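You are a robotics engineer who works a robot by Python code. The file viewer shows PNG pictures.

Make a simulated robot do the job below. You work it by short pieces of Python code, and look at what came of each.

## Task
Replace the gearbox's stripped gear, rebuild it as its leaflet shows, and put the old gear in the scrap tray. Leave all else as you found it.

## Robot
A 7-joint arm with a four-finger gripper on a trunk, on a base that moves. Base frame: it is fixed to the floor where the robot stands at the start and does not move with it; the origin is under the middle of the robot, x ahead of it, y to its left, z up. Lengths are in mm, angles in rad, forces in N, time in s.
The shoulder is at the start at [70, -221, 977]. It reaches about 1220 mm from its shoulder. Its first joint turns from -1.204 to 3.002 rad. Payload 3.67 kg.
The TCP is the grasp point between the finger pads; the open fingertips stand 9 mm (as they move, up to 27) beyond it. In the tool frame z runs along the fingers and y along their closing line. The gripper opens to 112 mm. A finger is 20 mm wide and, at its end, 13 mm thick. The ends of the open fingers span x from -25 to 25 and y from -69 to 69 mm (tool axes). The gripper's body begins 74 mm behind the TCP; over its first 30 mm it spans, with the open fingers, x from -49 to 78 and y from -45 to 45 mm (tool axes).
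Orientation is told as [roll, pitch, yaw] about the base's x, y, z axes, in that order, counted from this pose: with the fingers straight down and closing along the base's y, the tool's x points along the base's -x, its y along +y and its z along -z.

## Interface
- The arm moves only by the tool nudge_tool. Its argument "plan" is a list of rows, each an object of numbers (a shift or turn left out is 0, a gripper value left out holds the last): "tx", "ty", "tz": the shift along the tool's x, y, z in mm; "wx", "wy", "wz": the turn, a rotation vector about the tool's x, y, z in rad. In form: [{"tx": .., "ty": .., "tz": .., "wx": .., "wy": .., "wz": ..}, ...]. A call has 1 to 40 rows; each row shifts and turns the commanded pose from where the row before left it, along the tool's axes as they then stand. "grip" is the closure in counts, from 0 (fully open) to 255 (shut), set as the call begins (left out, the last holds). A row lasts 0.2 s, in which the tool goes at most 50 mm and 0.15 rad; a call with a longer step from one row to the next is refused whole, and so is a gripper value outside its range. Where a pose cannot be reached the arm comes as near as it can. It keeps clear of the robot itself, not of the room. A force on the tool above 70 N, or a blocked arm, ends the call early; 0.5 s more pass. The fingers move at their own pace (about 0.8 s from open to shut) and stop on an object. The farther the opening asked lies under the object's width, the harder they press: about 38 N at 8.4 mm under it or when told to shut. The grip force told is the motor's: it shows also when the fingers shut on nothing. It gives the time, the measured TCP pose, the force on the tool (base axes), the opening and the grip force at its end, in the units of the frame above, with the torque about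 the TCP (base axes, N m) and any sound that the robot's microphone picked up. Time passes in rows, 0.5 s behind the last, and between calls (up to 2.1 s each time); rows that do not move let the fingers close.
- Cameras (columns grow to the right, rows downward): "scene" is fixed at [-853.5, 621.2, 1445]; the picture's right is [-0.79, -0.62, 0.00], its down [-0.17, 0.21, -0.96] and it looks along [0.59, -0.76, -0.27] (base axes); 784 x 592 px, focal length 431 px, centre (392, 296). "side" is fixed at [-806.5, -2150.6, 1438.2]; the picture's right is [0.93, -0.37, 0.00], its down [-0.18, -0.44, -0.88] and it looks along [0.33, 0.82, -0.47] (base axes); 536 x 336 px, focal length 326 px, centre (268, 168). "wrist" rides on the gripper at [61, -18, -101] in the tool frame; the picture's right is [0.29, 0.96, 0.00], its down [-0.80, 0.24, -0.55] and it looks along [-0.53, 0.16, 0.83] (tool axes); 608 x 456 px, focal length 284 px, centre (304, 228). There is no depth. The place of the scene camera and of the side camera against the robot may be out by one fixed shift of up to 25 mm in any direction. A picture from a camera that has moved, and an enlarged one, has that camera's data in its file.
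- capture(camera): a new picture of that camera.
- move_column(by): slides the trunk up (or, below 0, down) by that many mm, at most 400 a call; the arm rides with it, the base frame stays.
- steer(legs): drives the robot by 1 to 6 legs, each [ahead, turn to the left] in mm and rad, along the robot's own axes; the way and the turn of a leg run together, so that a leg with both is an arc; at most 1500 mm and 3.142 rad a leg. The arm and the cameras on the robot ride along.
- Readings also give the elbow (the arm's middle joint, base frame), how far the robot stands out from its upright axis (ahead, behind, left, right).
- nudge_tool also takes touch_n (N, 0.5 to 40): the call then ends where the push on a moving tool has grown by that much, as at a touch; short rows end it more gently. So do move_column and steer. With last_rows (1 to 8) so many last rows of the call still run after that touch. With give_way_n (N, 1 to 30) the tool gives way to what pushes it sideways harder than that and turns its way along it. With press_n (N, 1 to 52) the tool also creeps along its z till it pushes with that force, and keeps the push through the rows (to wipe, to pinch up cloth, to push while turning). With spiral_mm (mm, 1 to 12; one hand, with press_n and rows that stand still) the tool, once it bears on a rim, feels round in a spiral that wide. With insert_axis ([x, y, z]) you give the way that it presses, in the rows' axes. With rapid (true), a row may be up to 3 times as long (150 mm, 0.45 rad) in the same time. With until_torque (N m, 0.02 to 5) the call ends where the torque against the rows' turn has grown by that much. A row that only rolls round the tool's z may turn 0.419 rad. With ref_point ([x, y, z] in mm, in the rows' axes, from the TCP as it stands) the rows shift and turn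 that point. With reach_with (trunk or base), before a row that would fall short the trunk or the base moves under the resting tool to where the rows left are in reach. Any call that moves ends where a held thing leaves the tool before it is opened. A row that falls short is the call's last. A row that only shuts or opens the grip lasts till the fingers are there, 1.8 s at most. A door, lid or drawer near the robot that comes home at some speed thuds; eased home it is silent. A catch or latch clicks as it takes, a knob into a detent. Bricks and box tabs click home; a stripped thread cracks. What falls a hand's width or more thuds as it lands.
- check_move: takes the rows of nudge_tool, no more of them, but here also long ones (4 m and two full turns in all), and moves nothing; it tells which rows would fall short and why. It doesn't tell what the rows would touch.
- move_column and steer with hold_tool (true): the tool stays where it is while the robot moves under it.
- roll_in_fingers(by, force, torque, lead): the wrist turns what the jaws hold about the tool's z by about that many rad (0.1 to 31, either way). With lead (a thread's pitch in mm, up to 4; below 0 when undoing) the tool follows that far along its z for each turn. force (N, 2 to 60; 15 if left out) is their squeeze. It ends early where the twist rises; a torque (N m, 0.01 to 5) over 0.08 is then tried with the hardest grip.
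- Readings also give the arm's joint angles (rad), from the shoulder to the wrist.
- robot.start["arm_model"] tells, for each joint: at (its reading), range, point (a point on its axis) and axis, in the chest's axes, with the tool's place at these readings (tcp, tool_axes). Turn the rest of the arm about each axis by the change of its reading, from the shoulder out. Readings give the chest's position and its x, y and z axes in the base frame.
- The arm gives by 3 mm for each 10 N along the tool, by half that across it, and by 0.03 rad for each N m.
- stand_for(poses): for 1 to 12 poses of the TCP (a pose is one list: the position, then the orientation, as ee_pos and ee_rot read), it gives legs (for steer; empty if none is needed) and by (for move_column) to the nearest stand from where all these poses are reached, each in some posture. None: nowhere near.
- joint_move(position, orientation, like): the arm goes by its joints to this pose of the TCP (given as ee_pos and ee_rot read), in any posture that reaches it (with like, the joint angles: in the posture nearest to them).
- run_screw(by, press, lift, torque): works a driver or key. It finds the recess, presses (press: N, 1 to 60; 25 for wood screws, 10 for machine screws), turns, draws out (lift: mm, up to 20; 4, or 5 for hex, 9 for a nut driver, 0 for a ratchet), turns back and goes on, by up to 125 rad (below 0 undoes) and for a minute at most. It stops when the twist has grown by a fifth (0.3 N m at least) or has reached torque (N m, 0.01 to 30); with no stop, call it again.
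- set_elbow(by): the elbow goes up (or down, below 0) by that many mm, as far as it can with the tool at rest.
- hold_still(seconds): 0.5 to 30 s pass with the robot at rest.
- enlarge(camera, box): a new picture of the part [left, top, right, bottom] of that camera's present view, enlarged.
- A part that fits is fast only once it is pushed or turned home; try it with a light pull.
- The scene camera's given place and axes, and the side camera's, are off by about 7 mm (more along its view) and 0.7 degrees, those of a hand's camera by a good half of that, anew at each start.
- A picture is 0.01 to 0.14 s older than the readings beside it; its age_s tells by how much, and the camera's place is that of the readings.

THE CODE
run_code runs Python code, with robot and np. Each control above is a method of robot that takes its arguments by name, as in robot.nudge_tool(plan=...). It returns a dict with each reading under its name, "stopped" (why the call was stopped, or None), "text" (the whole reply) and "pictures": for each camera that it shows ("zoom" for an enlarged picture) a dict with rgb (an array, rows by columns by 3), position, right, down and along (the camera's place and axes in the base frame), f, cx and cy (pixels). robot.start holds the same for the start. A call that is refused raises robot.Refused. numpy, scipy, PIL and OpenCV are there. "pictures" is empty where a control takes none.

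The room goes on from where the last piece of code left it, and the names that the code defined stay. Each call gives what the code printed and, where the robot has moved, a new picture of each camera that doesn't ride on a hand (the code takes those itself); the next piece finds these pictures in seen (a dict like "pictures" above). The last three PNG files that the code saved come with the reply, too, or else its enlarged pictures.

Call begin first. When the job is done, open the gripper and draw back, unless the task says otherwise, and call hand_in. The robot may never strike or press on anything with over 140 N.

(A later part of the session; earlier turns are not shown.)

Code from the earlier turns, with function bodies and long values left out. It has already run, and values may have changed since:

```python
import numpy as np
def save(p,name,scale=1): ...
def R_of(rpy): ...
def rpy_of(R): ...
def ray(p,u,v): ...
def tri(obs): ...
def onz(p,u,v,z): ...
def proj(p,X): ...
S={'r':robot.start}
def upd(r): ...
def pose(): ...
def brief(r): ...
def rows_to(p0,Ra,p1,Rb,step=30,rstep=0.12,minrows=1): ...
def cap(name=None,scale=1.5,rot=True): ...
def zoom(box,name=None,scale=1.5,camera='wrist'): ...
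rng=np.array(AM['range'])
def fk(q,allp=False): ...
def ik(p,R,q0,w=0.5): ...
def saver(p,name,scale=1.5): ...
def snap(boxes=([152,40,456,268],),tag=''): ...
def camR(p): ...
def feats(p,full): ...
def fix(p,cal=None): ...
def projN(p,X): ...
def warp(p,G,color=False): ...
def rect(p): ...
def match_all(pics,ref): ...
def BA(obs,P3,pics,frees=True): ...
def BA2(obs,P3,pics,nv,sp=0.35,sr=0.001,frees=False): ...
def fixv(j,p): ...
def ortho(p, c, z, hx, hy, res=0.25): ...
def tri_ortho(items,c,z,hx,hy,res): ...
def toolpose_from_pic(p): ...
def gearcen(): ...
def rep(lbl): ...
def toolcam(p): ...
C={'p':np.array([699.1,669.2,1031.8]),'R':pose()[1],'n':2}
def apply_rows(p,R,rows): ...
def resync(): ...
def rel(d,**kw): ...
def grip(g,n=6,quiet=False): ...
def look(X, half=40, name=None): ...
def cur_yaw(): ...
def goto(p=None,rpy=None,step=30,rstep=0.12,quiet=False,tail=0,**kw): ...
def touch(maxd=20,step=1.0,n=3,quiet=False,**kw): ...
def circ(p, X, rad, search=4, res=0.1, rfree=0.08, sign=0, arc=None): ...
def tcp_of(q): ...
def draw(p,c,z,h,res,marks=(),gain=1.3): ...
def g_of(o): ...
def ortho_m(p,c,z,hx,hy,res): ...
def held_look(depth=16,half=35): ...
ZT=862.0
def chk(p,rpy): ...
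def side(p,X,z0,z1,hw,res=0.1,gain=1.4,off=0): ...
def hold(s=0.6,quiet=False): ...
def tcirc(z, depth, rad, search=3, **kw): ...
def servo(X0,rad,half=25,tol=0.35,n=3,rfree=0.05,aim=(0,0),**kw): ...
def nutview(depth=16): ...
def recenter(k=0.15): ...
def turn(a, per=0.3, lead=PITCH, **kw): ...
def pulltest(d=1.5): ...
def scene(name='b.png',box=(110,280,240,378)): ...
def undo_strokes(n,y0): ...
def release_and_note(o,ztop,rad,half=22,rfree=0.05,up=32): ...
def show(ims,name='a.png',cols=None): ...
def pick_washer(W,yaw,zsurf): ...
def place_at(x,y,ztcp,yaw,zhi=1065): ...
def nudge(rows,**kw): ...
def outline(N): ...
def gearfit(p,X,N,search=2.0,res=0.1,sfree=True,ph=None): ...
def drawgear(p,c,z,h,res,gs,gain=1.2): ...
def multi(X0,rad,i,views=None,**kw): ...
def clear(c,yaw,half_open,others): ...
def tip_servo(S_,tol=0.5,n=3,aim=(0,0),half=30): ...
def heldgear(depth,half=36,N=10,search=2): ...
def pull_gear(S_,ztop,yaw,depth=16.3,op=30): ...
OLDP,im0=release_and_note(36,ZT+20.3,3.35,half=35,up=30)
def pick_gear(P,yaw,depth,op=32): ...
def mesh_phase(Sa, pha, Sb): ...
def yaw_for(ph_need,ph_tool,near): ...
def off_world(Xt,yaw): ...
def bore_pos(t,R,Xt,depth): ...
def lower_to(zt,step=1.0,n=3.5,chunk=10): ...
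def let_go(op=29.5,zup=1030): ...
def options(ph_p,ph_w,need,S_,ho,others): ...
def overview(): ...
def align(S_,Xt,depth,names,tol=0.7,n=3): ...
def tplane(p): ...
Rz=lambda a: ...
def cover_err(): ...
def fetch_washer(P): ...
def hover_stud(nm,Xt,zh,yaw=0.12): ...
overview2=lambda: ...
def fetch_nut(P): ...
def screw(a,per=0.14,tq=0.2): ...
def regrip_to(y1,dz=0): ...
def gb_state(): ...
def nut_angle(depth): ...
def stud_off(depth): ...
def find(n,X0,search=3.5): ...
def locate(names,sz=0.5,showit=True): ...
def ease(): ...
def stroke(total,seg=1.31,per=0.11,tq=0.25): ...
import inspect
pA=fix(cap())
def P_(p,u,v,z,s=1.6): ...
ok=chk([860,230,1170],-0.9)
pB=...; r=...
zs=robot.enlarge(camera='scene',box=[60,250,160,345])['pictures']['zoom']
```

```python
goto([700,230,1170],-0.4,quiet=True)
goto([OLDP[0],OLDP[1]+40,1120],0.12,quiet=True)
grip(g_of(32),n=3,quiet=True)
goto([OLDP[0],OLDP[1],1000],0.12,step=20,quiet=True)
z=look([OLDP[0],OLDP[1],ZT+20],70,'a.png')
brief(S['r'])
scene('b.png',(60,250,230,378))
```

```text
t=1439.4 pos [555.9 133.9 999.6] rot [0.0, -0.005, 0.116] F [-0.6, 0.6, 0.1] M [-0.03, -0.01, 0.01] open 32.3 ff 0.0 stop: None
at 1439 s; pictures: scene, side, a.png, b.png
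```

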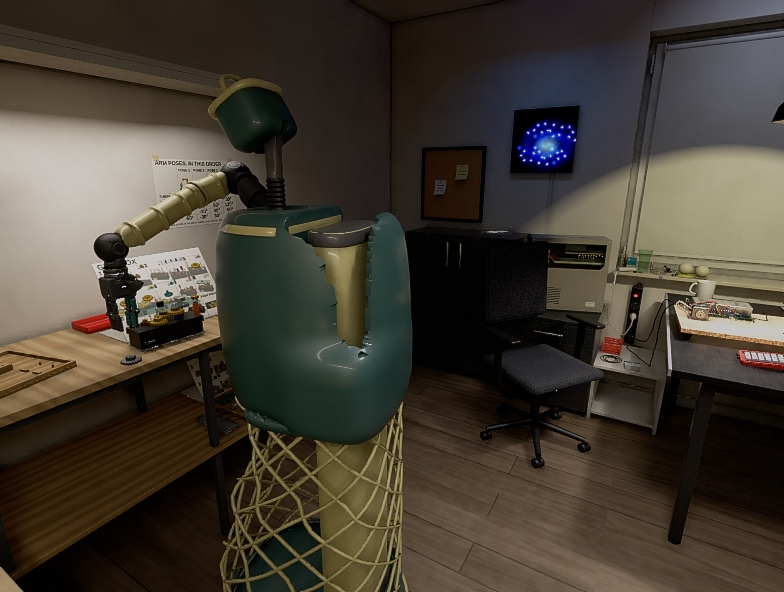

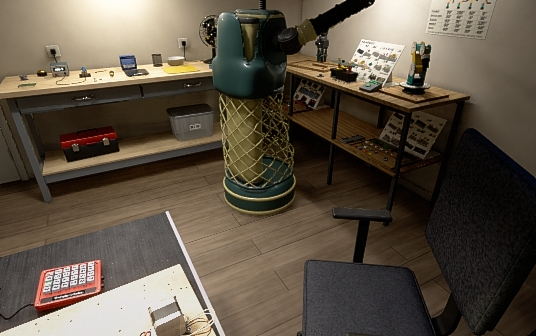

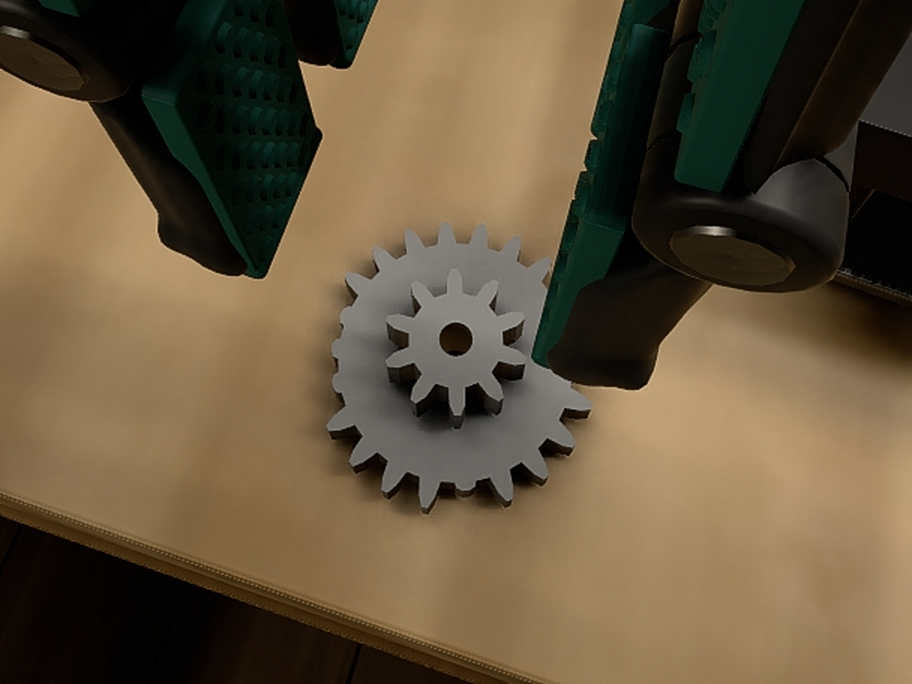

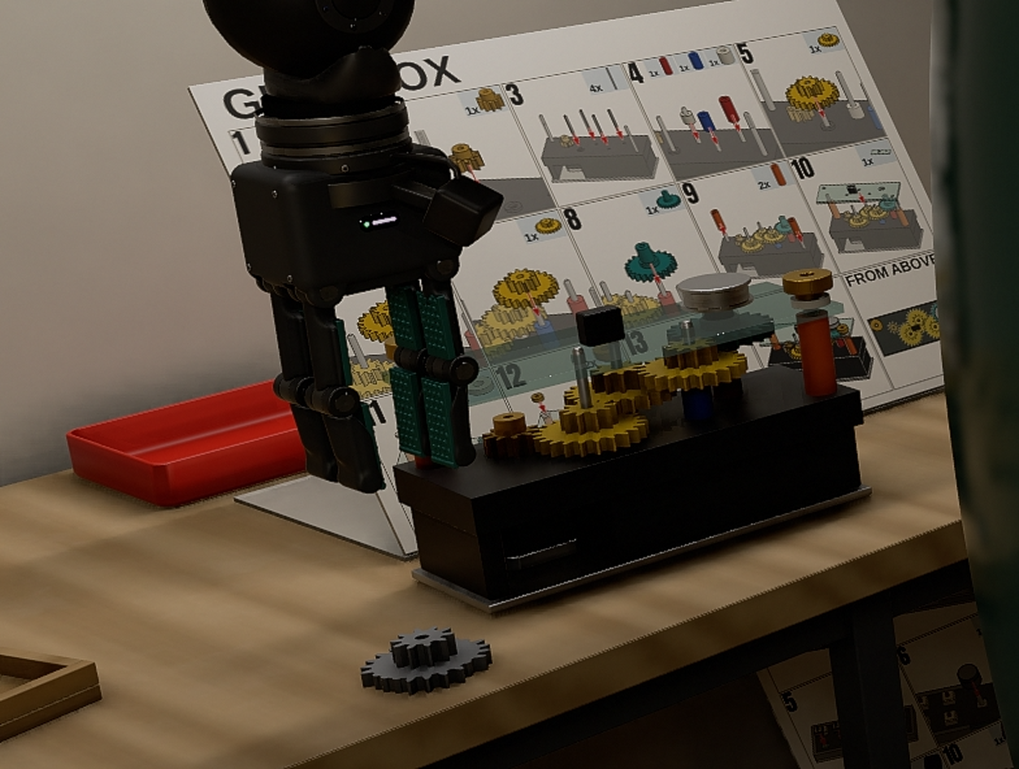

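```python
r=goto([OLDP[0],OLDP[1],916],0.12,step=5,touch_n=3)
scene('b.png',(80,290,200,380))
if not r['stopped']:
    X0=np.array([OLDP[0],OLDP[1],ZT+20.3])
    z,X,r_=servo(X0,3.35,half=30,tol=0.7)
    r=goto([C['p'][0],C['p'][1],X0[2]+17.6],0.12,step=3,touch_n=3)
    z,X,r_=servo(X0,3.35,half=30,tol=0.7,n=2)
    grip(g_of(26),n=1,quiet=True); r=grip(g_of(16),n=4)
    r=rel([0,0,25],step=5)
    look(C['p']-np.array([0,0,25]),45,'a.png')
    scene('c.png',(80,290,200,380))
```

```text
t=1443.1 pos [555.9 135.9 916.9] rot [0.0, -0.003, 0.116] F [0.0, -0.7, -0.5] M [0.02, 0.0, 0.03] open 32.3 ff 0.0 stop: None
  servo X [559.37 134.01 882.3 ] r 3.38 s 9.8 d [ 2.4  -0.77]
  servo X [555.56 133.21 882.3 ] r 3.34 s 8.3 d [-1.33 -0.41]
  servo X [556.91 134.52 882.3 ] r 3.34 s 9.2 d [0.14 0.22]
t=1446.2 pos [556.9 132.8 899.4] rot [0.0, 0.003, 0.123] F [-0.7, 0.3, 0.5] M [0.01, 0.01, -0.01] open 32.3 ff 0.0 stop: None
  servo X [557.47 133.91 882.3 ] r 3.40 s 6.5 d [0.46 0.07]
t=1448.0 pos [556.7 132.4 899.3] rot [0.0, 0.001, 0.123] F [-1.1, 0.7, 1.5] M [-0.04, -0.02, -0.01] open 24.3 ff 33.2 stop: None
t=1449.4 pos [557.4 133.7 925.1] rot [0.0, 0.003, 0.123] F [-0.3, -0.3, 0.5] M [0.0, 0.0, 0.0] open 24.3 ff 33.4 stop: None
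at 1449 s; pictures: scene, side, b.png, a.png, c.png
```

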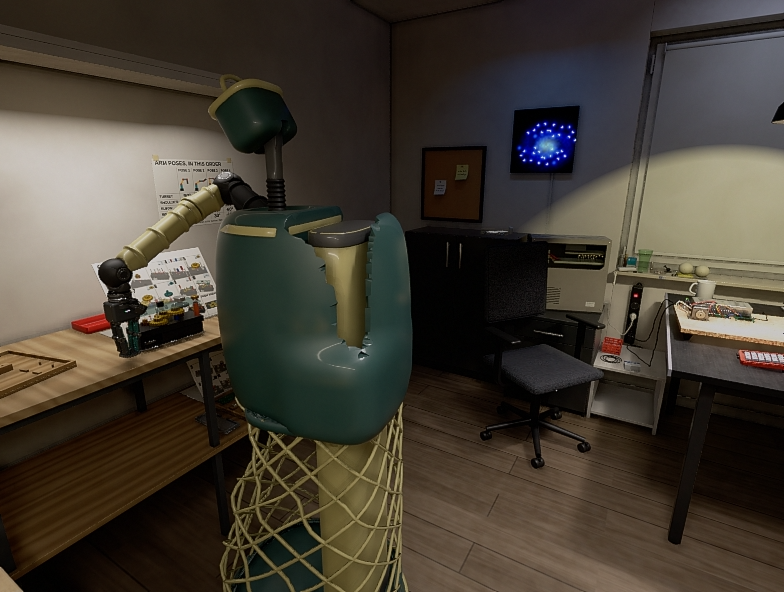

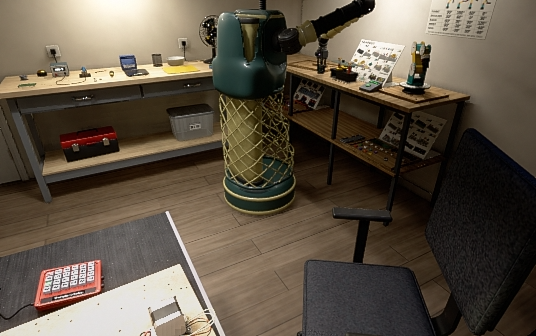

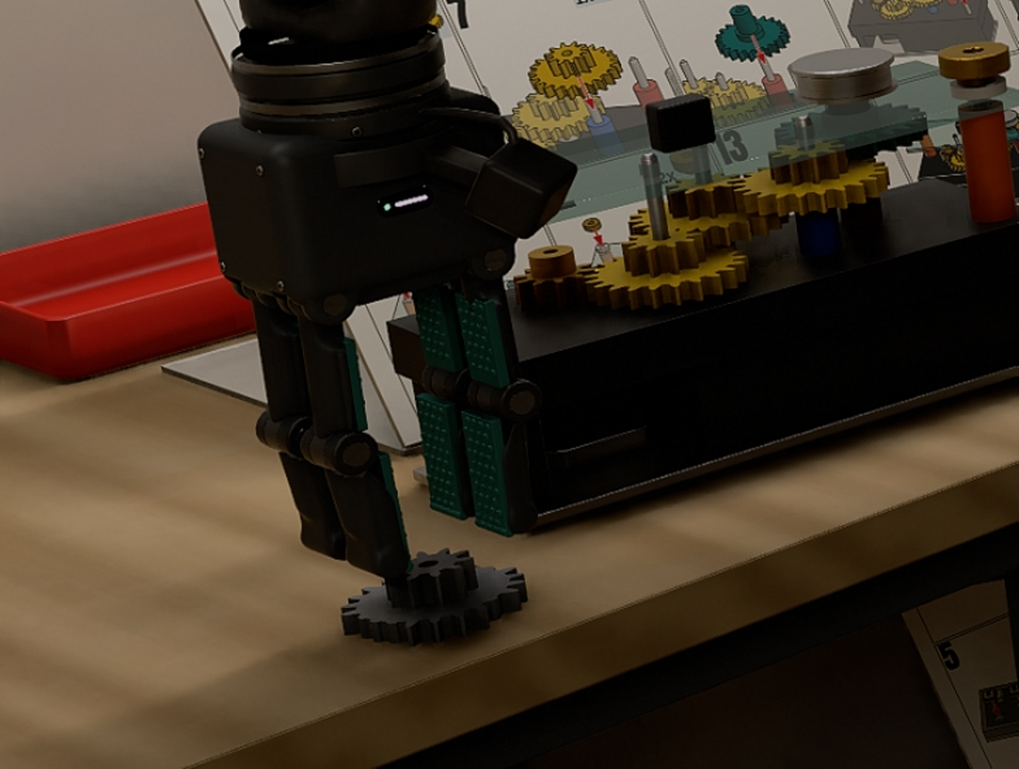

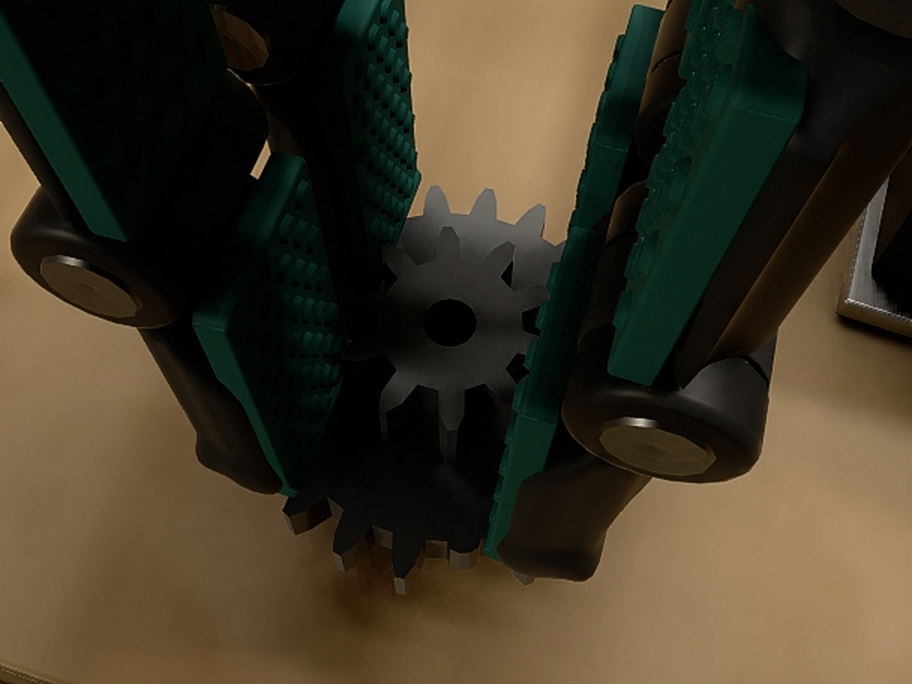

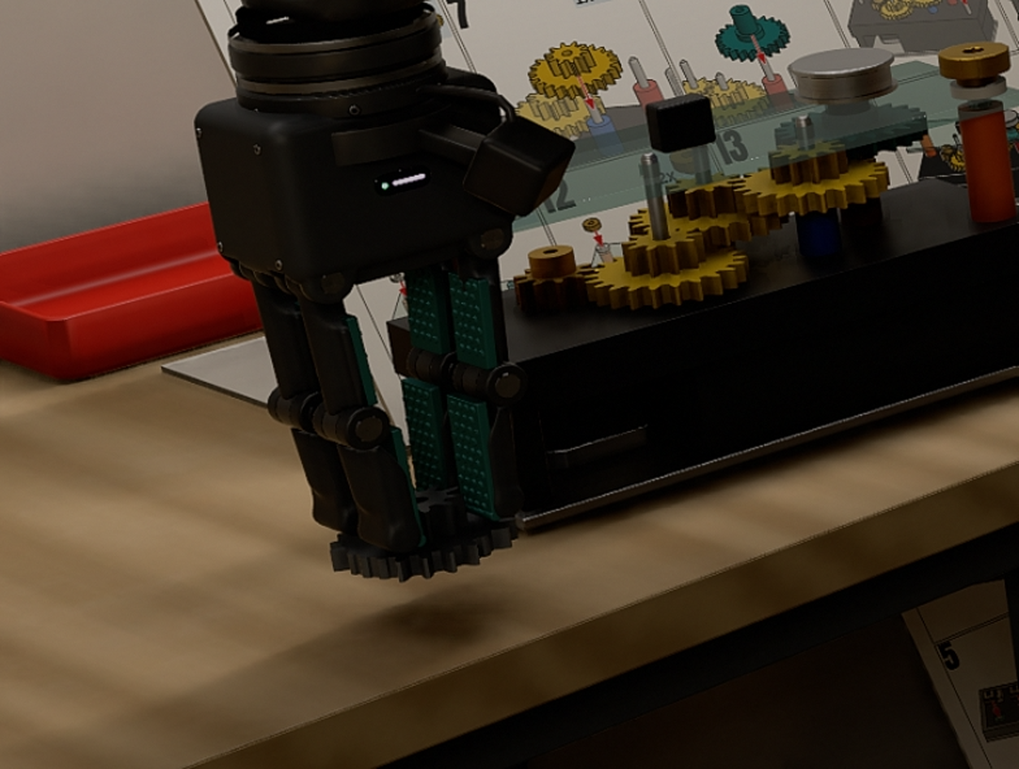

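```python
goto([C['p'][0],C['p'][1]+15,1040],0.12,step=15,quiet=True)
goto([600,220,1060],0.12,step=20,quiet=True)
r=upd(robot.move_column(by=180)); print(r['text']); resync()
q=np.array(r['joint angles'])
CH=np.array(r['chest position']); CA=np.array(r['chest axes']).T
p,R,pts=fk(q,True); print(CH+CA@p); print((CH+(CA@pts.T).T).round(0)); print(rng)
LA=np.array([881,93,1130.]); LB=np.array([932,-325,1130.])
def segd(a,b,c,d,n=60):
    s=np.linspace(0,1,n)[:,None]; A=a+(b-a)*s; B=c+(d-c)*s
    return np.linalg.norm(A[:,None]-B[None],axis=2).min()
for adv in [0,100,160,200]:
    ch=CH+adv*CA[:,0]; qq=q.copy()
    for T in [[700,250,1150],[850,250,1150],[980,230,1100],[990,200,960],[995,90,930],[995,90,902]]:
        qq,e=ik(CA.T@(np.array(T)-ch),CA.T@R_of([0,0,0.12]),qq)
        P=ch+(CA@fk(qq,True)[2].T).T
        print(adv,T,'err %.1f'%e,'elbow',P[3].round(0),'wrist',P[5].round(0),'d %.0f'%segd(P[3],P[5],LA,LB),qq.round(2))
```

```text
time_s: 1455.7
ee_pos: [598.9, 219.6, 1239.2]
ee_rot: [0.0, 0.003, 0.123]
force: [0.0, -0.4, -0.9]
moment: [0.02, -0.01, 0.02]
opening: 24.3
finger_force: 33.9
joint angles: [2.117, 0.4, 1.08, 1.801, -1.115, -1.239, 1.459]
elbow: [570.9, -240.8, 1602.0]
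trunk travel left (down, up): [-810.0, 30.0]
robot x, y, heading: [-41.0, -57.7, 0.385]
stands out: [755.0, 280.0, 300.0, 482.0]
chest position: [-39.7, -61.0, 1361.8]
chest axes: [[0.9276, 0.3736, -0.0002], [-0.3736, 0.9276, 0.0005], [0.0004, -0.0003, 1.0]]
[ 598.47  218.69 1238.8 ]
[[  76. -161. 1362.]
 [ 108. -240. 1362.]
 [ 244. -250. 1436.]
 [ 570. -240. 1602.]
 [ 602.  -89. 1567.]
 [ 599.  219. 1460.]
 [ 599.  219. 1405.]]
[[-1.15  2.97]
 [-0.4   2.57]
 [-2.57  2.57]
 [ 0.03  2.51]
 [-2.86  2.86]
 [-2.01  2.01]
 [-3.    3.  ]]
0 [700, 250, 1150] err 0.0 elbow [ 598. -192. 1532.] wrist [ 700.  250. 1372.] d 339 [ 1.95  0.33  1.03  1.54 -1.17 -1.2   1.3 ]
0 [850, 250, 1150] err 0.0 elbow [ 608. -152. 1480.] wrist [ 850.  250. 1372.] d 283 [ 1.84  0.26  1.06  1.11 -1.13 -1.31  0.98]
0 [980, 230, 1100] err 0.0 elbow [ 594.  -53. 1376.] wrist [ 980.  230. 1322.] d 215 [ 1.63  0.08  1.08  0.45 -1.1  -1.42  0.58]
0 [990, 200, 960] err 0.0 elbow [ 575.  -25. 1276.] wrist [ 990.  200. 1182.] d 90 [ 1.44  0.01  1.08  0.22 -1.11 -1.34  0.45]
0 [995, 90, 930] err 0.0 elbow [ 622. -168. 1314.] wrist [ 995.   90. 1152.] d 62 [ 1.51  0.3   1.04  0.66 -1.15 -1.2   0.56]
0 [995, 90, 902] err 0.0 elbow [ 618. -157. 1293.] wrist [ 995.   90. 1124.] d 38 [ 1.47  0.28  1.04  0.61 -1.15 -1.18  0.53]
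100 [700, 250, 1150] err 0.0 elbow [ 682. -192. 1562.] wrist [ 700.  250. 1372.] d 338 [ 2.03  0.39  1.01  1.82 -1.22 -1.14  1.49]
100 [850, 250, 1150] err 0.0 elbow [ 697. -182. 1520.] wrist [ 850.  250. 1372.] d 284 [ 1.93  0.38  1.02  1.47 -1.17 -1.23  1.18]
100 [980, 230, 1100] err 0.0 elbow [ 711. -148. 1451.] wrist [ 980.  230. 1322.] d 230 [ 1.79  0.33  1.03  1.09 -1.16 -1.27  0.9 ]
100 [990, 200, 960] err 0.0 elbow [ 719. -148. 1374.] wrist [ 990.  200. 1182.] d 110 [ 1.64  0.34  0.99  1.04 -1.21 -1.13  0.87]
100 [995, 90, 930] err 0.0 elbow [ 721. -236. 1375.] wrist [ 995.   90. 1152.] d 83 [ 1.64  0.5   0.95  1.18 -1.26 -1.06  0.83]
100 [995, 90, 902] err 0.0 elbow [ 721. -229. 1358.] wrist [ 995.   90. 1124.] d 63 [ 1.61  0.49  0.94  1.15 -1.26 -1.04  0.82]
160 [700, 250, 1150] err 0.0 elbow [ 731. -185. 1577.] wrist [ 700.  250. 1372.] d 336 [ 2.07  0.42  1.01  1.96 -1.25 -1.11  1.6 ]
160 [850, 250, 1150] err 0.0 elbow [ 747. -190. 1538.] wrist [ 850.  250. 1372.] d 285 [ 1.98  0.44  1.01  1.65 -1.2  -1.19  1.3 ]
160 [980, 230, 1100] err 0.0 elbow [ 764. -172. 1477.] wrist [ 980.  230. 1322.] d 236 [ 1.85  0.42  1.    1.33 -1.19 -1.21  1.03]
160 [990, 200, 960] err 0.0 elbow [ 776. -171. 1402.] wrist [ 990.  200. 1182.] d 120 [ 1.7   0.42  0.95  1.28 -1.27 -1.07  1.01]
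160 [995, 90, 930] err 0.0 elbow [ 770. -257. 1399.] wrist [ 995.   90. 1152.] d 93 [ 1.7   0.58  0.9   1.39 -1.32 -1.01  0.96]
160 [995, 90, 902] err 0.0 elbow [ 772. -249. 1383.] wrist [ 995.   90. 1124.] d 75 [ 1.67  0.57  0.89  1.37 -1.33 -0.98  0.96]
200 [700, 250, 1150] err 0.0 elbow [ 764. -177. 1586.] wrist [ 700.  250. 1372.] d 336 [ 2.09  0.43  1.01  2.05 -1.27 -1.09  1.68]
200 [850, 250, 1150] err 0.0 elbow [ 779. -192. 1548.] wrist [ 850.  250. 1372.] d 285 [ 2.01  0.47  1.    1.76 -1.22 -1.17  1.37]
200 [980, 230, 1100] err 0.0 elbow [ 798. -182. 1491.] wrist [ 980.  230. 1322.] d 240 [ 1.89  0.46  0.99  1.46 -1.22 -1.18  1.11]
200 [990, 200, 960] err 0.0 elbow [ 811. -180. 1417.] wrist [ 990.  200. 1182.] d 127 [ 1.73  0.47  0.93  1.42 -1.31 -1.04  1.1 ]
200 [995, 90, 930] err 0.0 elbow [ 802. -266. 1412.] wrist [ 995.   90. 1152.] d 98 [ 1.74  0.63  0.87  1.52 -1.37 -0.98  1.04]
200 [995, 90, 902] err 0.0 elbow [ 805. -258. 1396.] wrist [ 995.   90. 1124.] d 82 [ 1.7   0.62  0.86  1.49 -1.38 -0.95  1.04]
at 1456 s; pictures: scene, side
```

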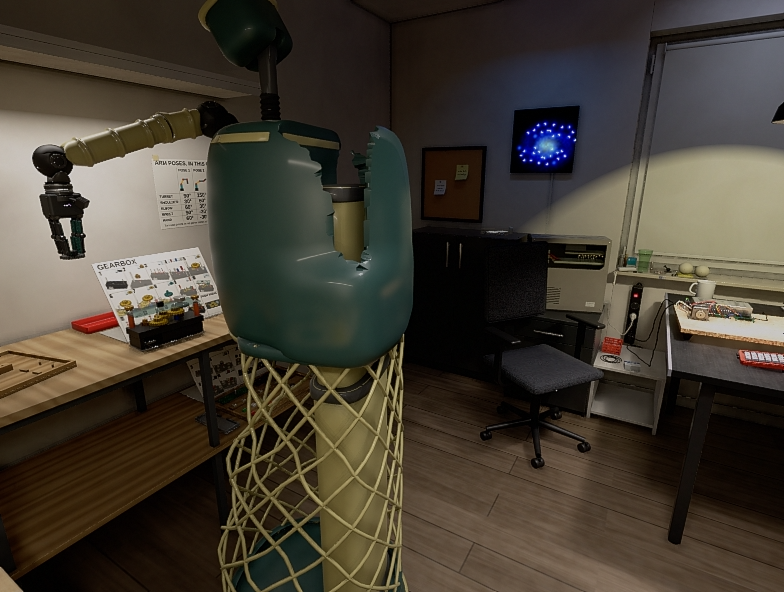

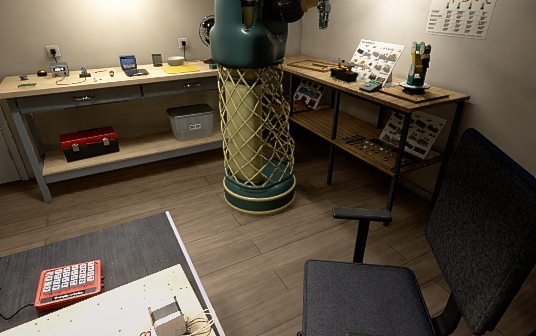

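```python
goto([599,220,1150],0.12,step=20,quiet=True)
r=upd(robot.steer(legs=[[160,0]])); print(r['text']); resync(); print(cur_yaw())
p=fix(cap()); saver(p,'a.png',1.4)
```

```text
time_s: 1459.3
ee_pos: [748.5, 283.7, 1148.9]
ee_rot: [0.002, -0.005, 0.116]
force: [-1.2, -0.8, 0.3]
moment: [0.03, -0.02, -0.01]
opening: 24.3
finger_force: 33.9
joint angles: [2.039, 0.372, 1.004, 1.824, -1.211, -1.119, 1.513]
elbow: [739.3, -154.1, 1567.7]
trunk travel left (down, up): [-809.0, 31.0]
robot x, y, heading: [110.6, 1.0, 0.386]
stands out: [751.0, 280.0, 300.0, 469.0]
chest position: [112.5, 1.9, 1361.3]
chest axes: [[0.9264, 0.3766, 0.0005], [-0.3766, 0.9264, 0.0001], [-0.0004, -0.0003, 1.0]]
0.116
at 1459 s; pictures: scene, side, a.png
```

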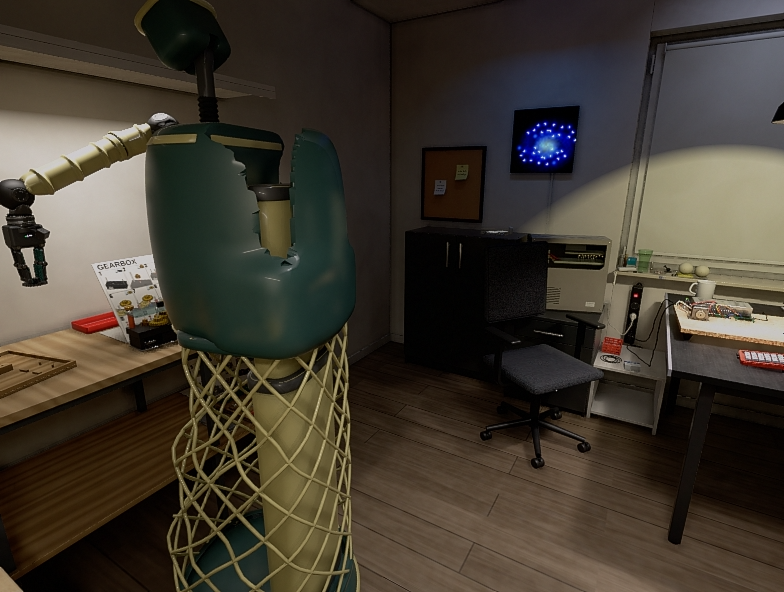

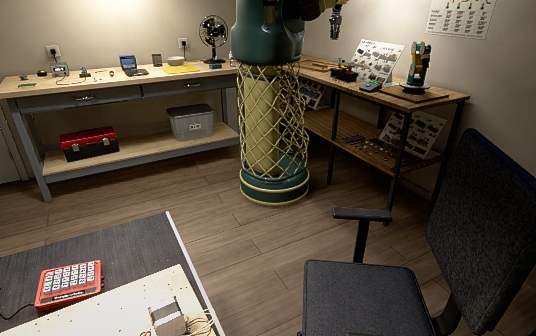

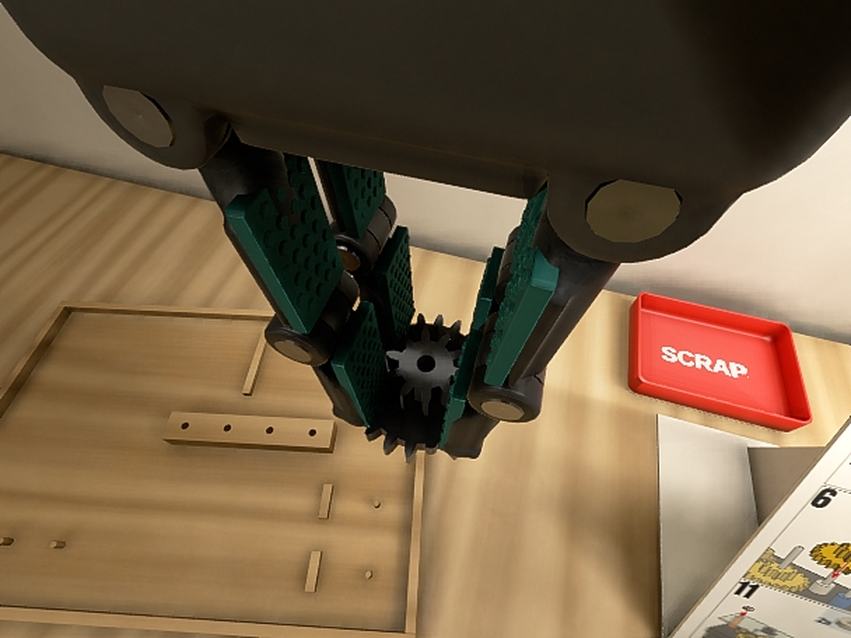

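```python
def clear():
    r=S['r']; q=np.array(r['joint angles']); CH=np.array(r['chest position']); CA=np.array(r['chest axes']).T
    P=CH+(CA@fk(q,True)[2].T).T
    print('elbow',P[3].round(0),'wrist',P[5].round(0),'forearm-leaflet %.0f'%segd(P[3],P[5],LA,LB),'chest z',CH[2],q.round(2))
    return q,CH,CA
for nm,(u,v),z in [('tray FL',(628,384),ZT+27),('tray BL',(636,292),ZT+27),('tray BR',(785,323),ZT+27),('tray FR',(812,424),ZT+27),('foot',(656,413),ZT+2)]:
    print(nm,P_(p,u,v,z,1.4))
goto([880,250,1080],0.12,step=20); clear()
r=goto([965,235,1000],0.12,step=5,touch_n=4); clear()
pC=fix(cap()); saver(pC,'a.png',1.4)
scene('b.png',(0,160,230,360))
```

```text
tray FL [925.42 139.48 889.  ]
tray BL [1049.23  147.57  889.  ]
tray BR [1071.59   -9.6   889.  ]
tray FR [953.77 -26.3  889.  ]
foot [919.89 100.33 864.  ]
t=1461.4 pos [ 879.7  250.  1078.1] rot [0.002, -0.003, 0.116] F [0.2, 0.0, 0.9] M [0.01, -0.03, 0.01] open 24.3 ff 33.7 stop: None
elbow [ 763. -170. 1502.] wrist [ 880.  252. 1301.] forearm-leaflet 223 chest z 1362.5 [ 1.9   0.42  0.96  1.58 -1.24 -1.11  1.26]
t=1466.6 pos [ 964.7  236.4 1000.3] rot [0.002, -0.001, 0.116] F [-0.3, -0.6, 0.2] M [-0.01, 0.04, 0.05] open 24.3 ff 33.7 stop: None
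elbow [ 776. -152. 1436.] wrist [ 964.  237. 1223.] forearm-leaflet 157 chest z 1360.6 [ 1.77  0.39  0.94  1.35 -1.23 -1.08  1.08]
at 1467 s; pictures: scene, side, a.png, b.png
```

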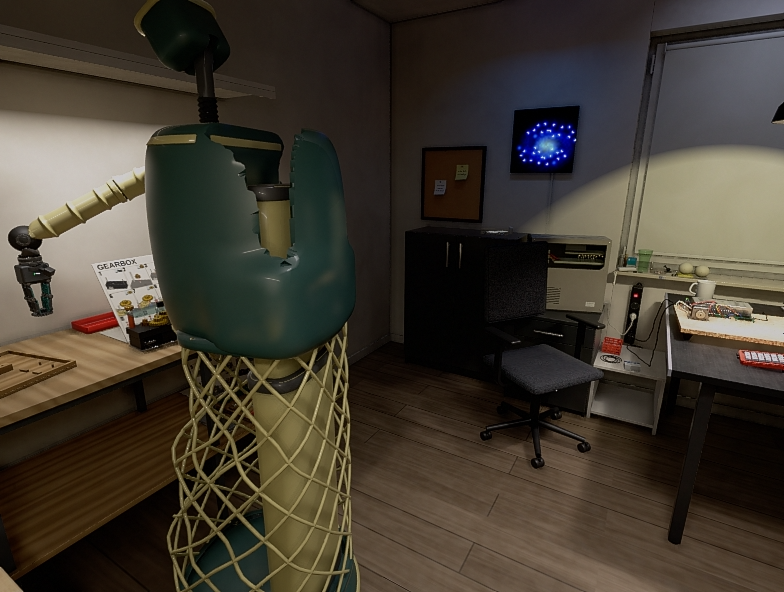

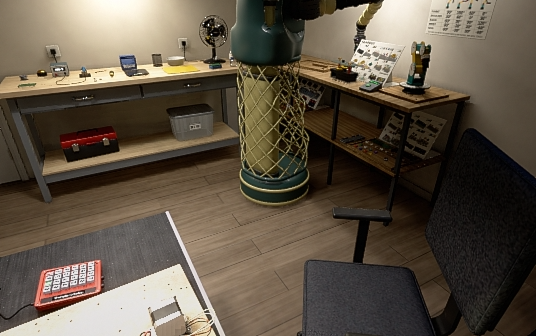

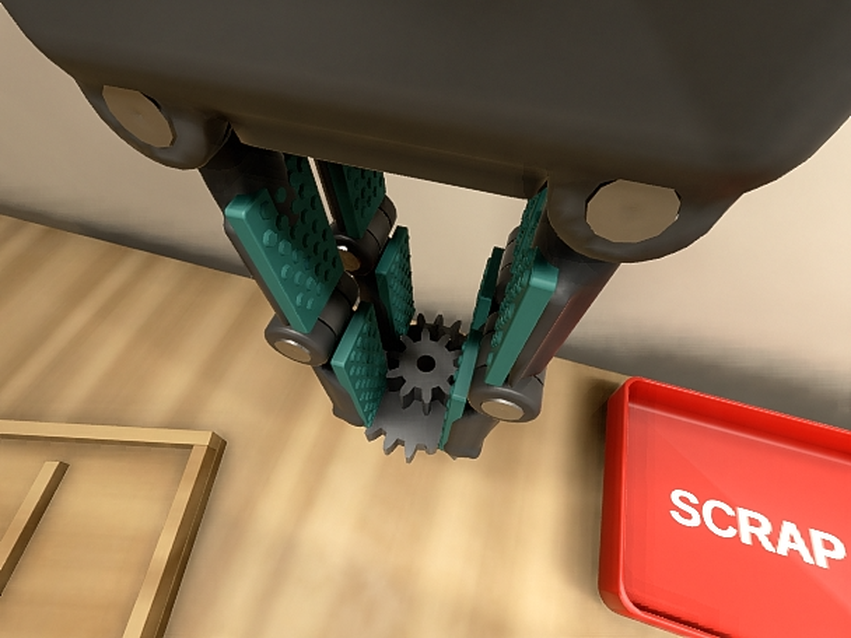

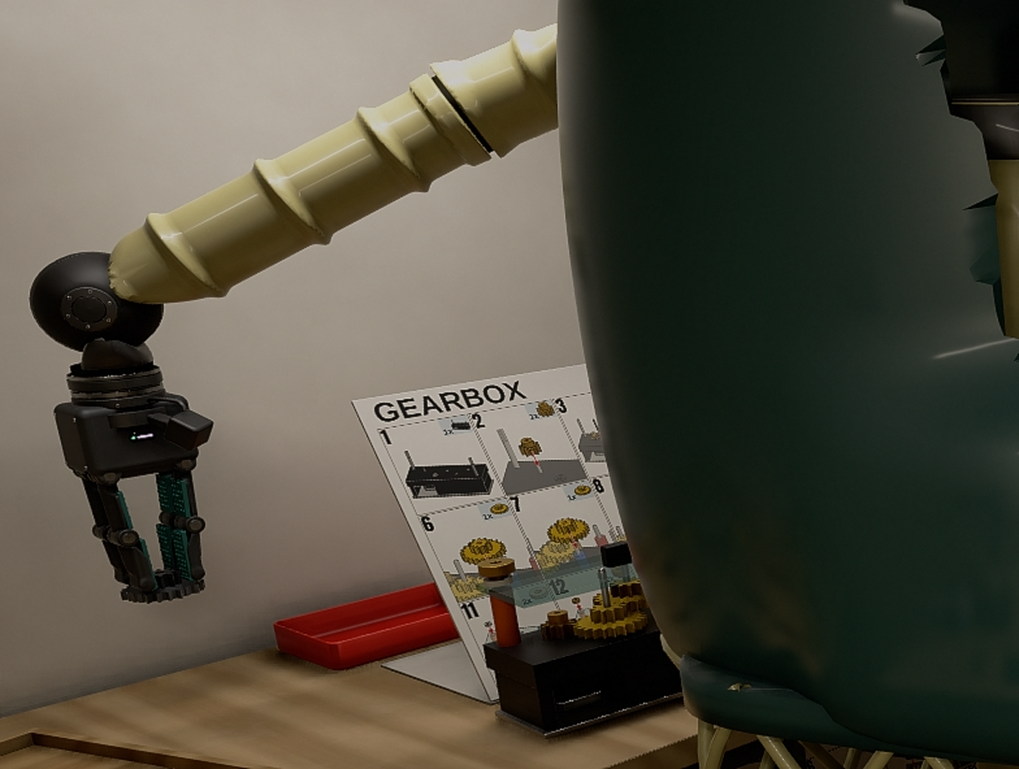

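```python
r=upd(robot.set_elbow(by=80)); brief(r); resync(); q,CH,CA=clear()
qq=q.copy()
for T in [[985,150,970],[998,85,960],[998,85,902]]:
    qq,e=ik(CA.T@(np.array(T)-CH),CA.T@R_of([0,0,0.12]),qq)
    P=CH+(CA@fk(qq,True)[2].T).T
    print(T,'err %.1f'%e,'elbow',P[3].round(0),'d %.0f'%segd(P[3],P[5],LA,LB),qq.round(2))
r=goto([985,160,970],0.12,step=5,touch_n=3); clear()
pC=fix(cap()); saver(pC,'a.png',1.4)
scene('b.png',(0,160,230,360))
```

```text
t=1468.0 pos [ 964.9  236.  1000.3] rot [0.002, -0.003, 0.116] F [0.2, 0.6, 0.7] M [-0.01, 0.02, -0.03] open 24.2 ff 33.6 stop: None
elbow [ 753.  -84. 1512.] wrist [ 965.  238. 1223.] forearm-leaflet 175 chest z 1362.1 [ 1.93  0.23  0.59  1.35 -0.87 -0.88  0.94]
[985, 150, 970] err 0.0 elbow [ 763. -142. 1503.] d 127 [ 1.92  0.34  0.54  1.4  -0.92 -0.82  0.88]
[998, 85, 960] err 0.0 elbow [ 764. -188. 1502.] d 122 [ 1.93  0.43  0.5   1.44 -0.95 -0.8   0.83]
[998, 85, 902] err 0.0 elbow [ 774. -174. 1462.] d 88 [ 1.84  0.41  0.5   1.39 -0.96 -0.75  0.82]
t=1471.8 pos [984.6 159.6 969.5] rot [0.001, 0.004, 0.124] F [-0.8, 0.2, 0.1] M [0.04, -0.01, -0.03] open 24.2 ff 34.1 stop: None
elbow [ 761. -130. 1503.] wrist [ 985.  161. 1192.] forearm-leaflet 130 chest z 1362.1 [ 1.92  0.32  0.53  1.39 -0.89 -0.82  0.87]
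at 1472 s; pictures: scene, side, a.png, b.png
```

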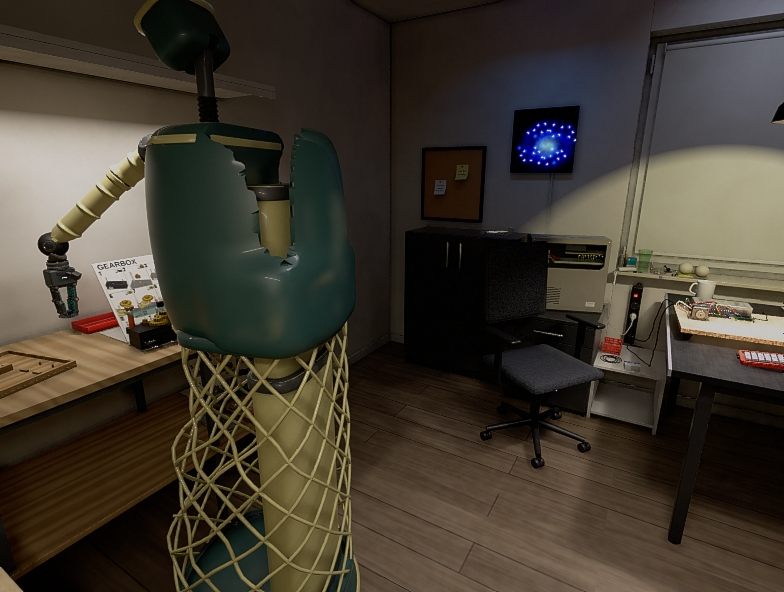

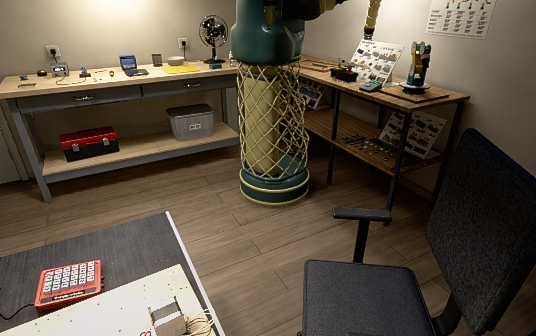

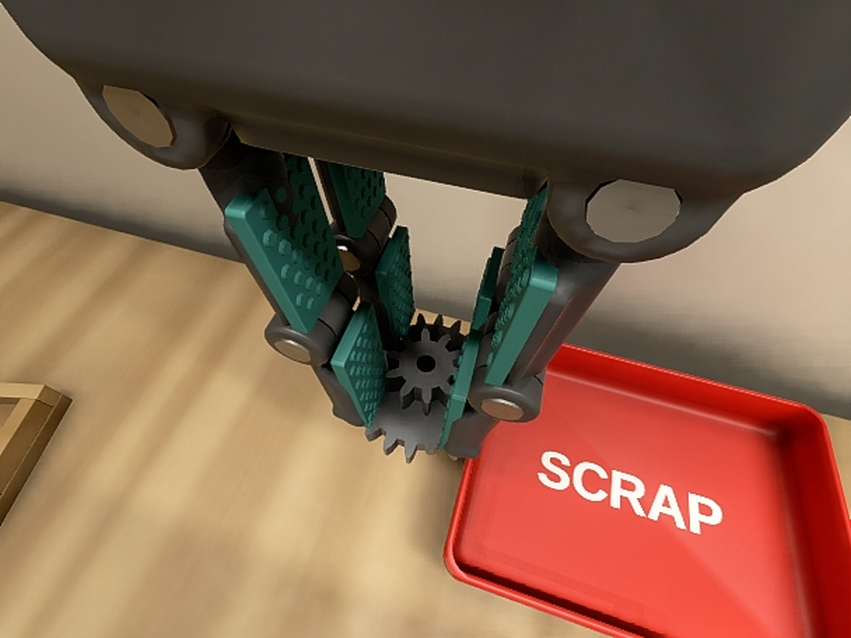

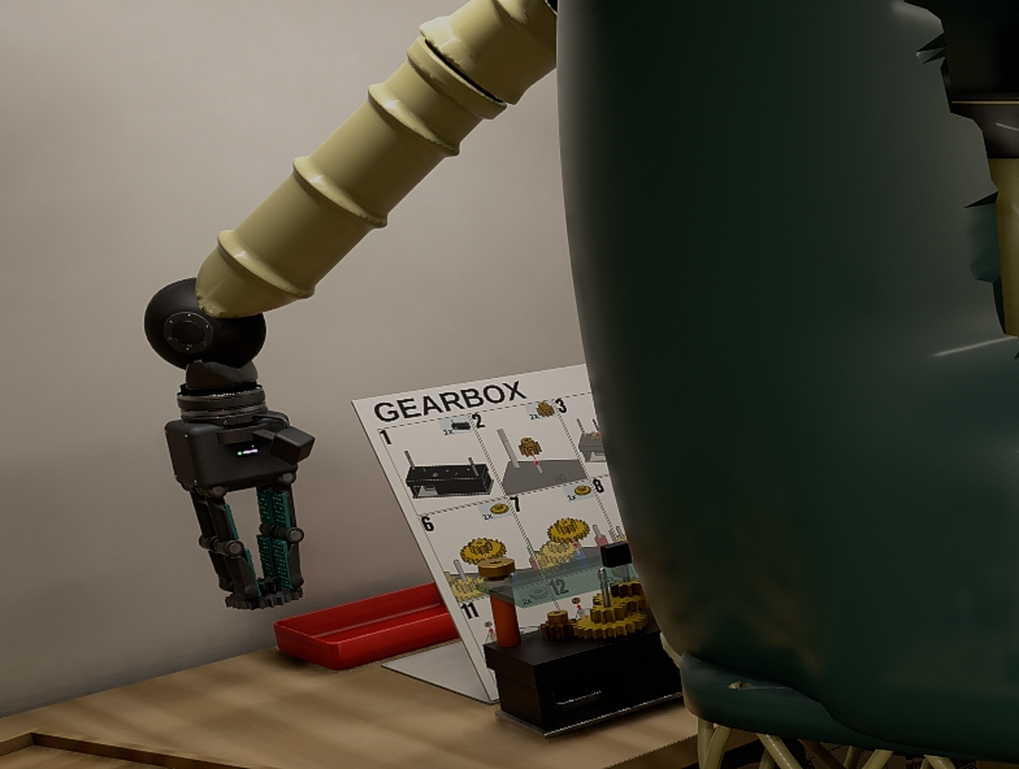

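```python
r=goto([998,82,955],0.12,step=4,touch_n=3); clear()
if not r['stopped']:
    r=goto([998,82,915],0.12,step=3,touch_n=3); clear()
pC=fix(cap()); saver(pC,'a.png',1.4)
scene('b.png',(30,200,190,350))
```

```text
t=1477.2 pos [998.2  80.8 956. ] rot [0.001, 0.004, 0.124] F [-0.4, -0.6, 0.3] M [-0.05, 0.0, 0.0] open 24.2 ff 33.4 stop: None
elbow [ 763. -185. 1502.] wrist [ 998.   82. 1178.] forearm-leaflet 119 chest z 1361.9 [ 1.93  0.42  0.49  1.43 -0.92 -0.79  0.81]
t=1480.3 pos [997.   81.8 915.5] rot [-0.002, -0.003, 0.117] F [0.2, 0.8, 0.3] M [-0.02, 0.0, -0.02] open 24.2 ff 33.7 stop: None
elbow [ 770. -174. 1476.] wrist [ 996.   83. 1138.] forearm-leaflet 95 chest z 1361.8 [ 1.88  0.4   0.48  1.4  -0.93 -0.74  0.82]
at 1480 s; pictures: scene, side, a.png, b.png
```

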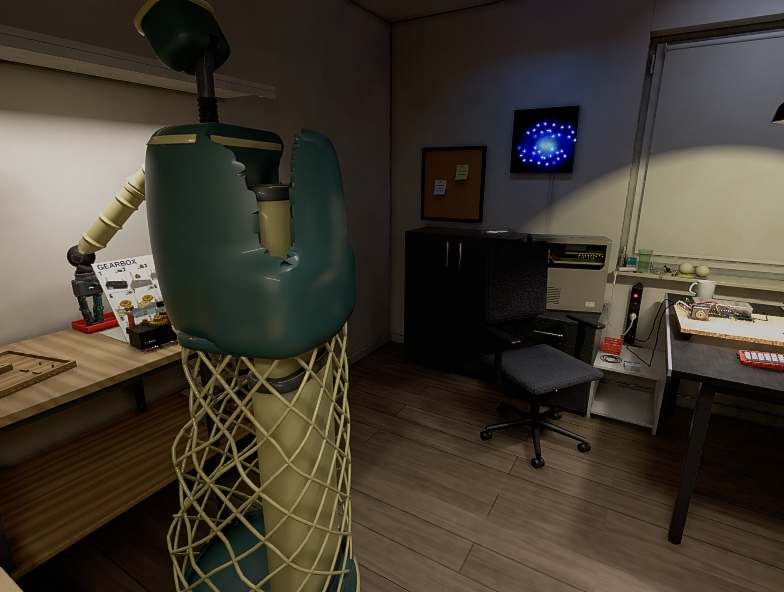

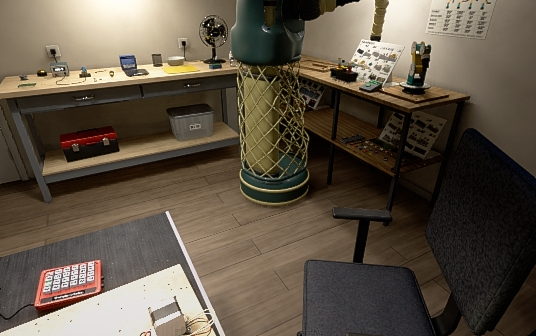

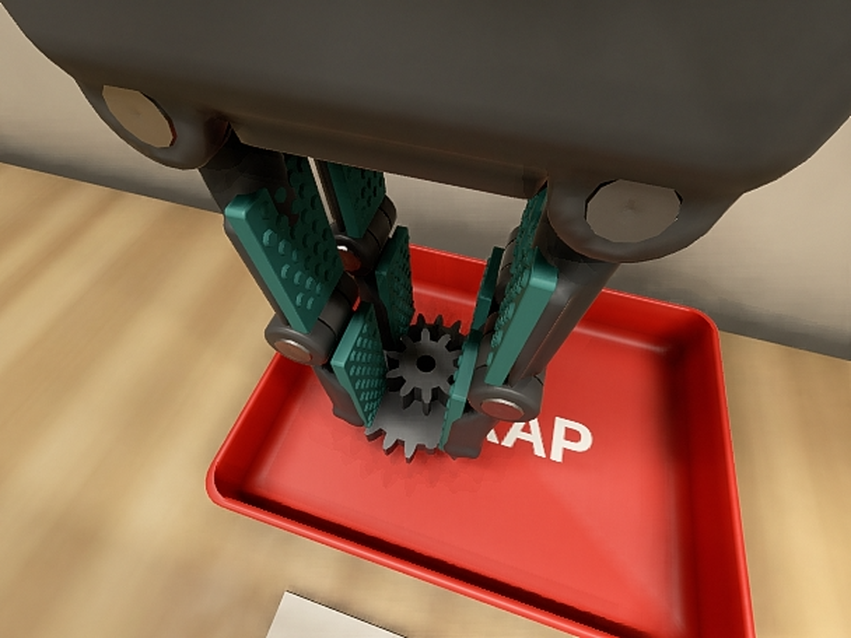

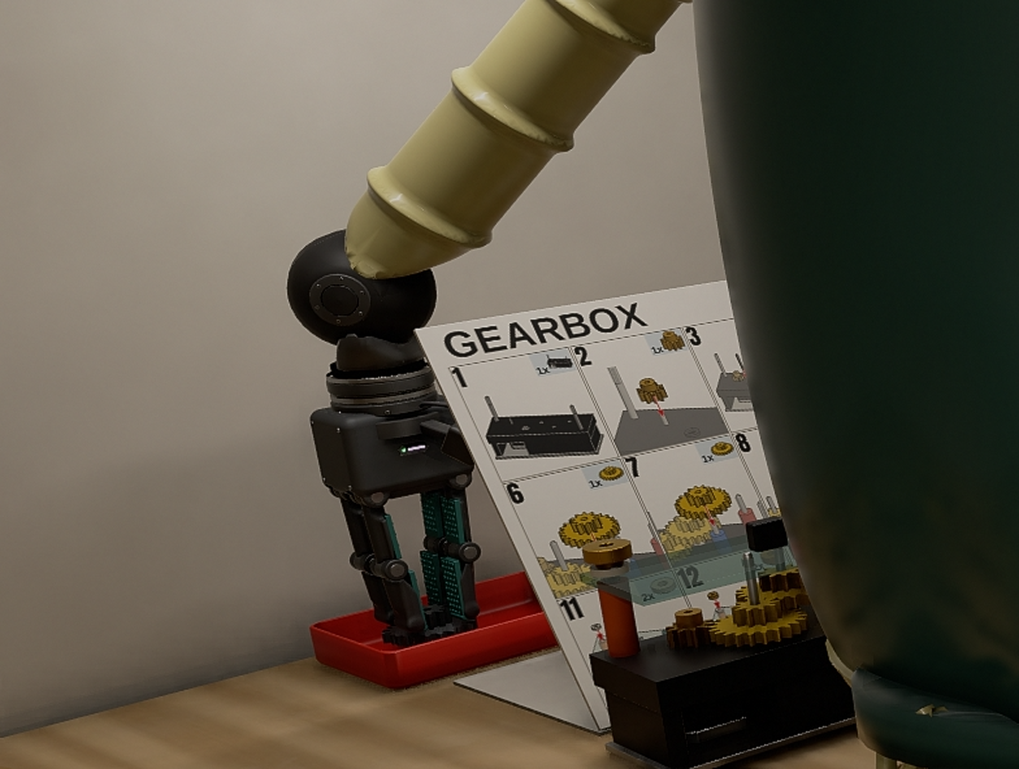

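```python
r=touch(20,step=0.8,n=2.5); clear()
if r['stopped'] and C['p'][2]<908:
    grip(g_of(33),n=4)
    r=goto([C['p'][0],C['p'][1],965],step=3,touch_n=3); clear()
pC=fix(cap()); saver(pC,'a.png',1.4)
scene('b.png',(30,200,190,350))
```

```text
t=1484.3 pos [998.3  83.1 903.4] rot [-0.002, -0.001, 0.117] F [0.4, -0.3, 1.2] M [-0.04, 0.01, 0.02] open 24.2 ff 34.2 stop: stopped in row 17: the force on the tool changed by as much as was asked; the commanded pose now lies on the row's line, as far along as the tool got
elbow [ 770. -173. 1466.] wrist [ 997.   82. 1127.] forearm-leaflet 89 chest z 1360.2 [ 1.86  0.4   0.48  1.39 -0.94 -0.74  0.82]
t=1485.5 pos [998.5  83.2 903.4] rot [-0.002, -0.001, 0.117] F [1.3, -0.2, -0.6] M [0.0, 0.01, 0.04] open 33.2 ff 0.1 stop: None
t=1490.1 pos [998.3  80.9 964.1] rot [-0.002, -0.001, 0.117] F [-0.6, -0.5, -0.2] M [0.0, -0.03, -0.01] open 33.2 ff 0.1 stop: None
elbow [ 760. -186. 1508.] wrist [ 998.   83. 1187.] forearm-leaflet 124 chest z 1358.2 [ 1.95  0.42  0.48  1.44 -0.92 -0.79  0.81]
at 1490 s; pictures: scene, side, a.png, b.png
```

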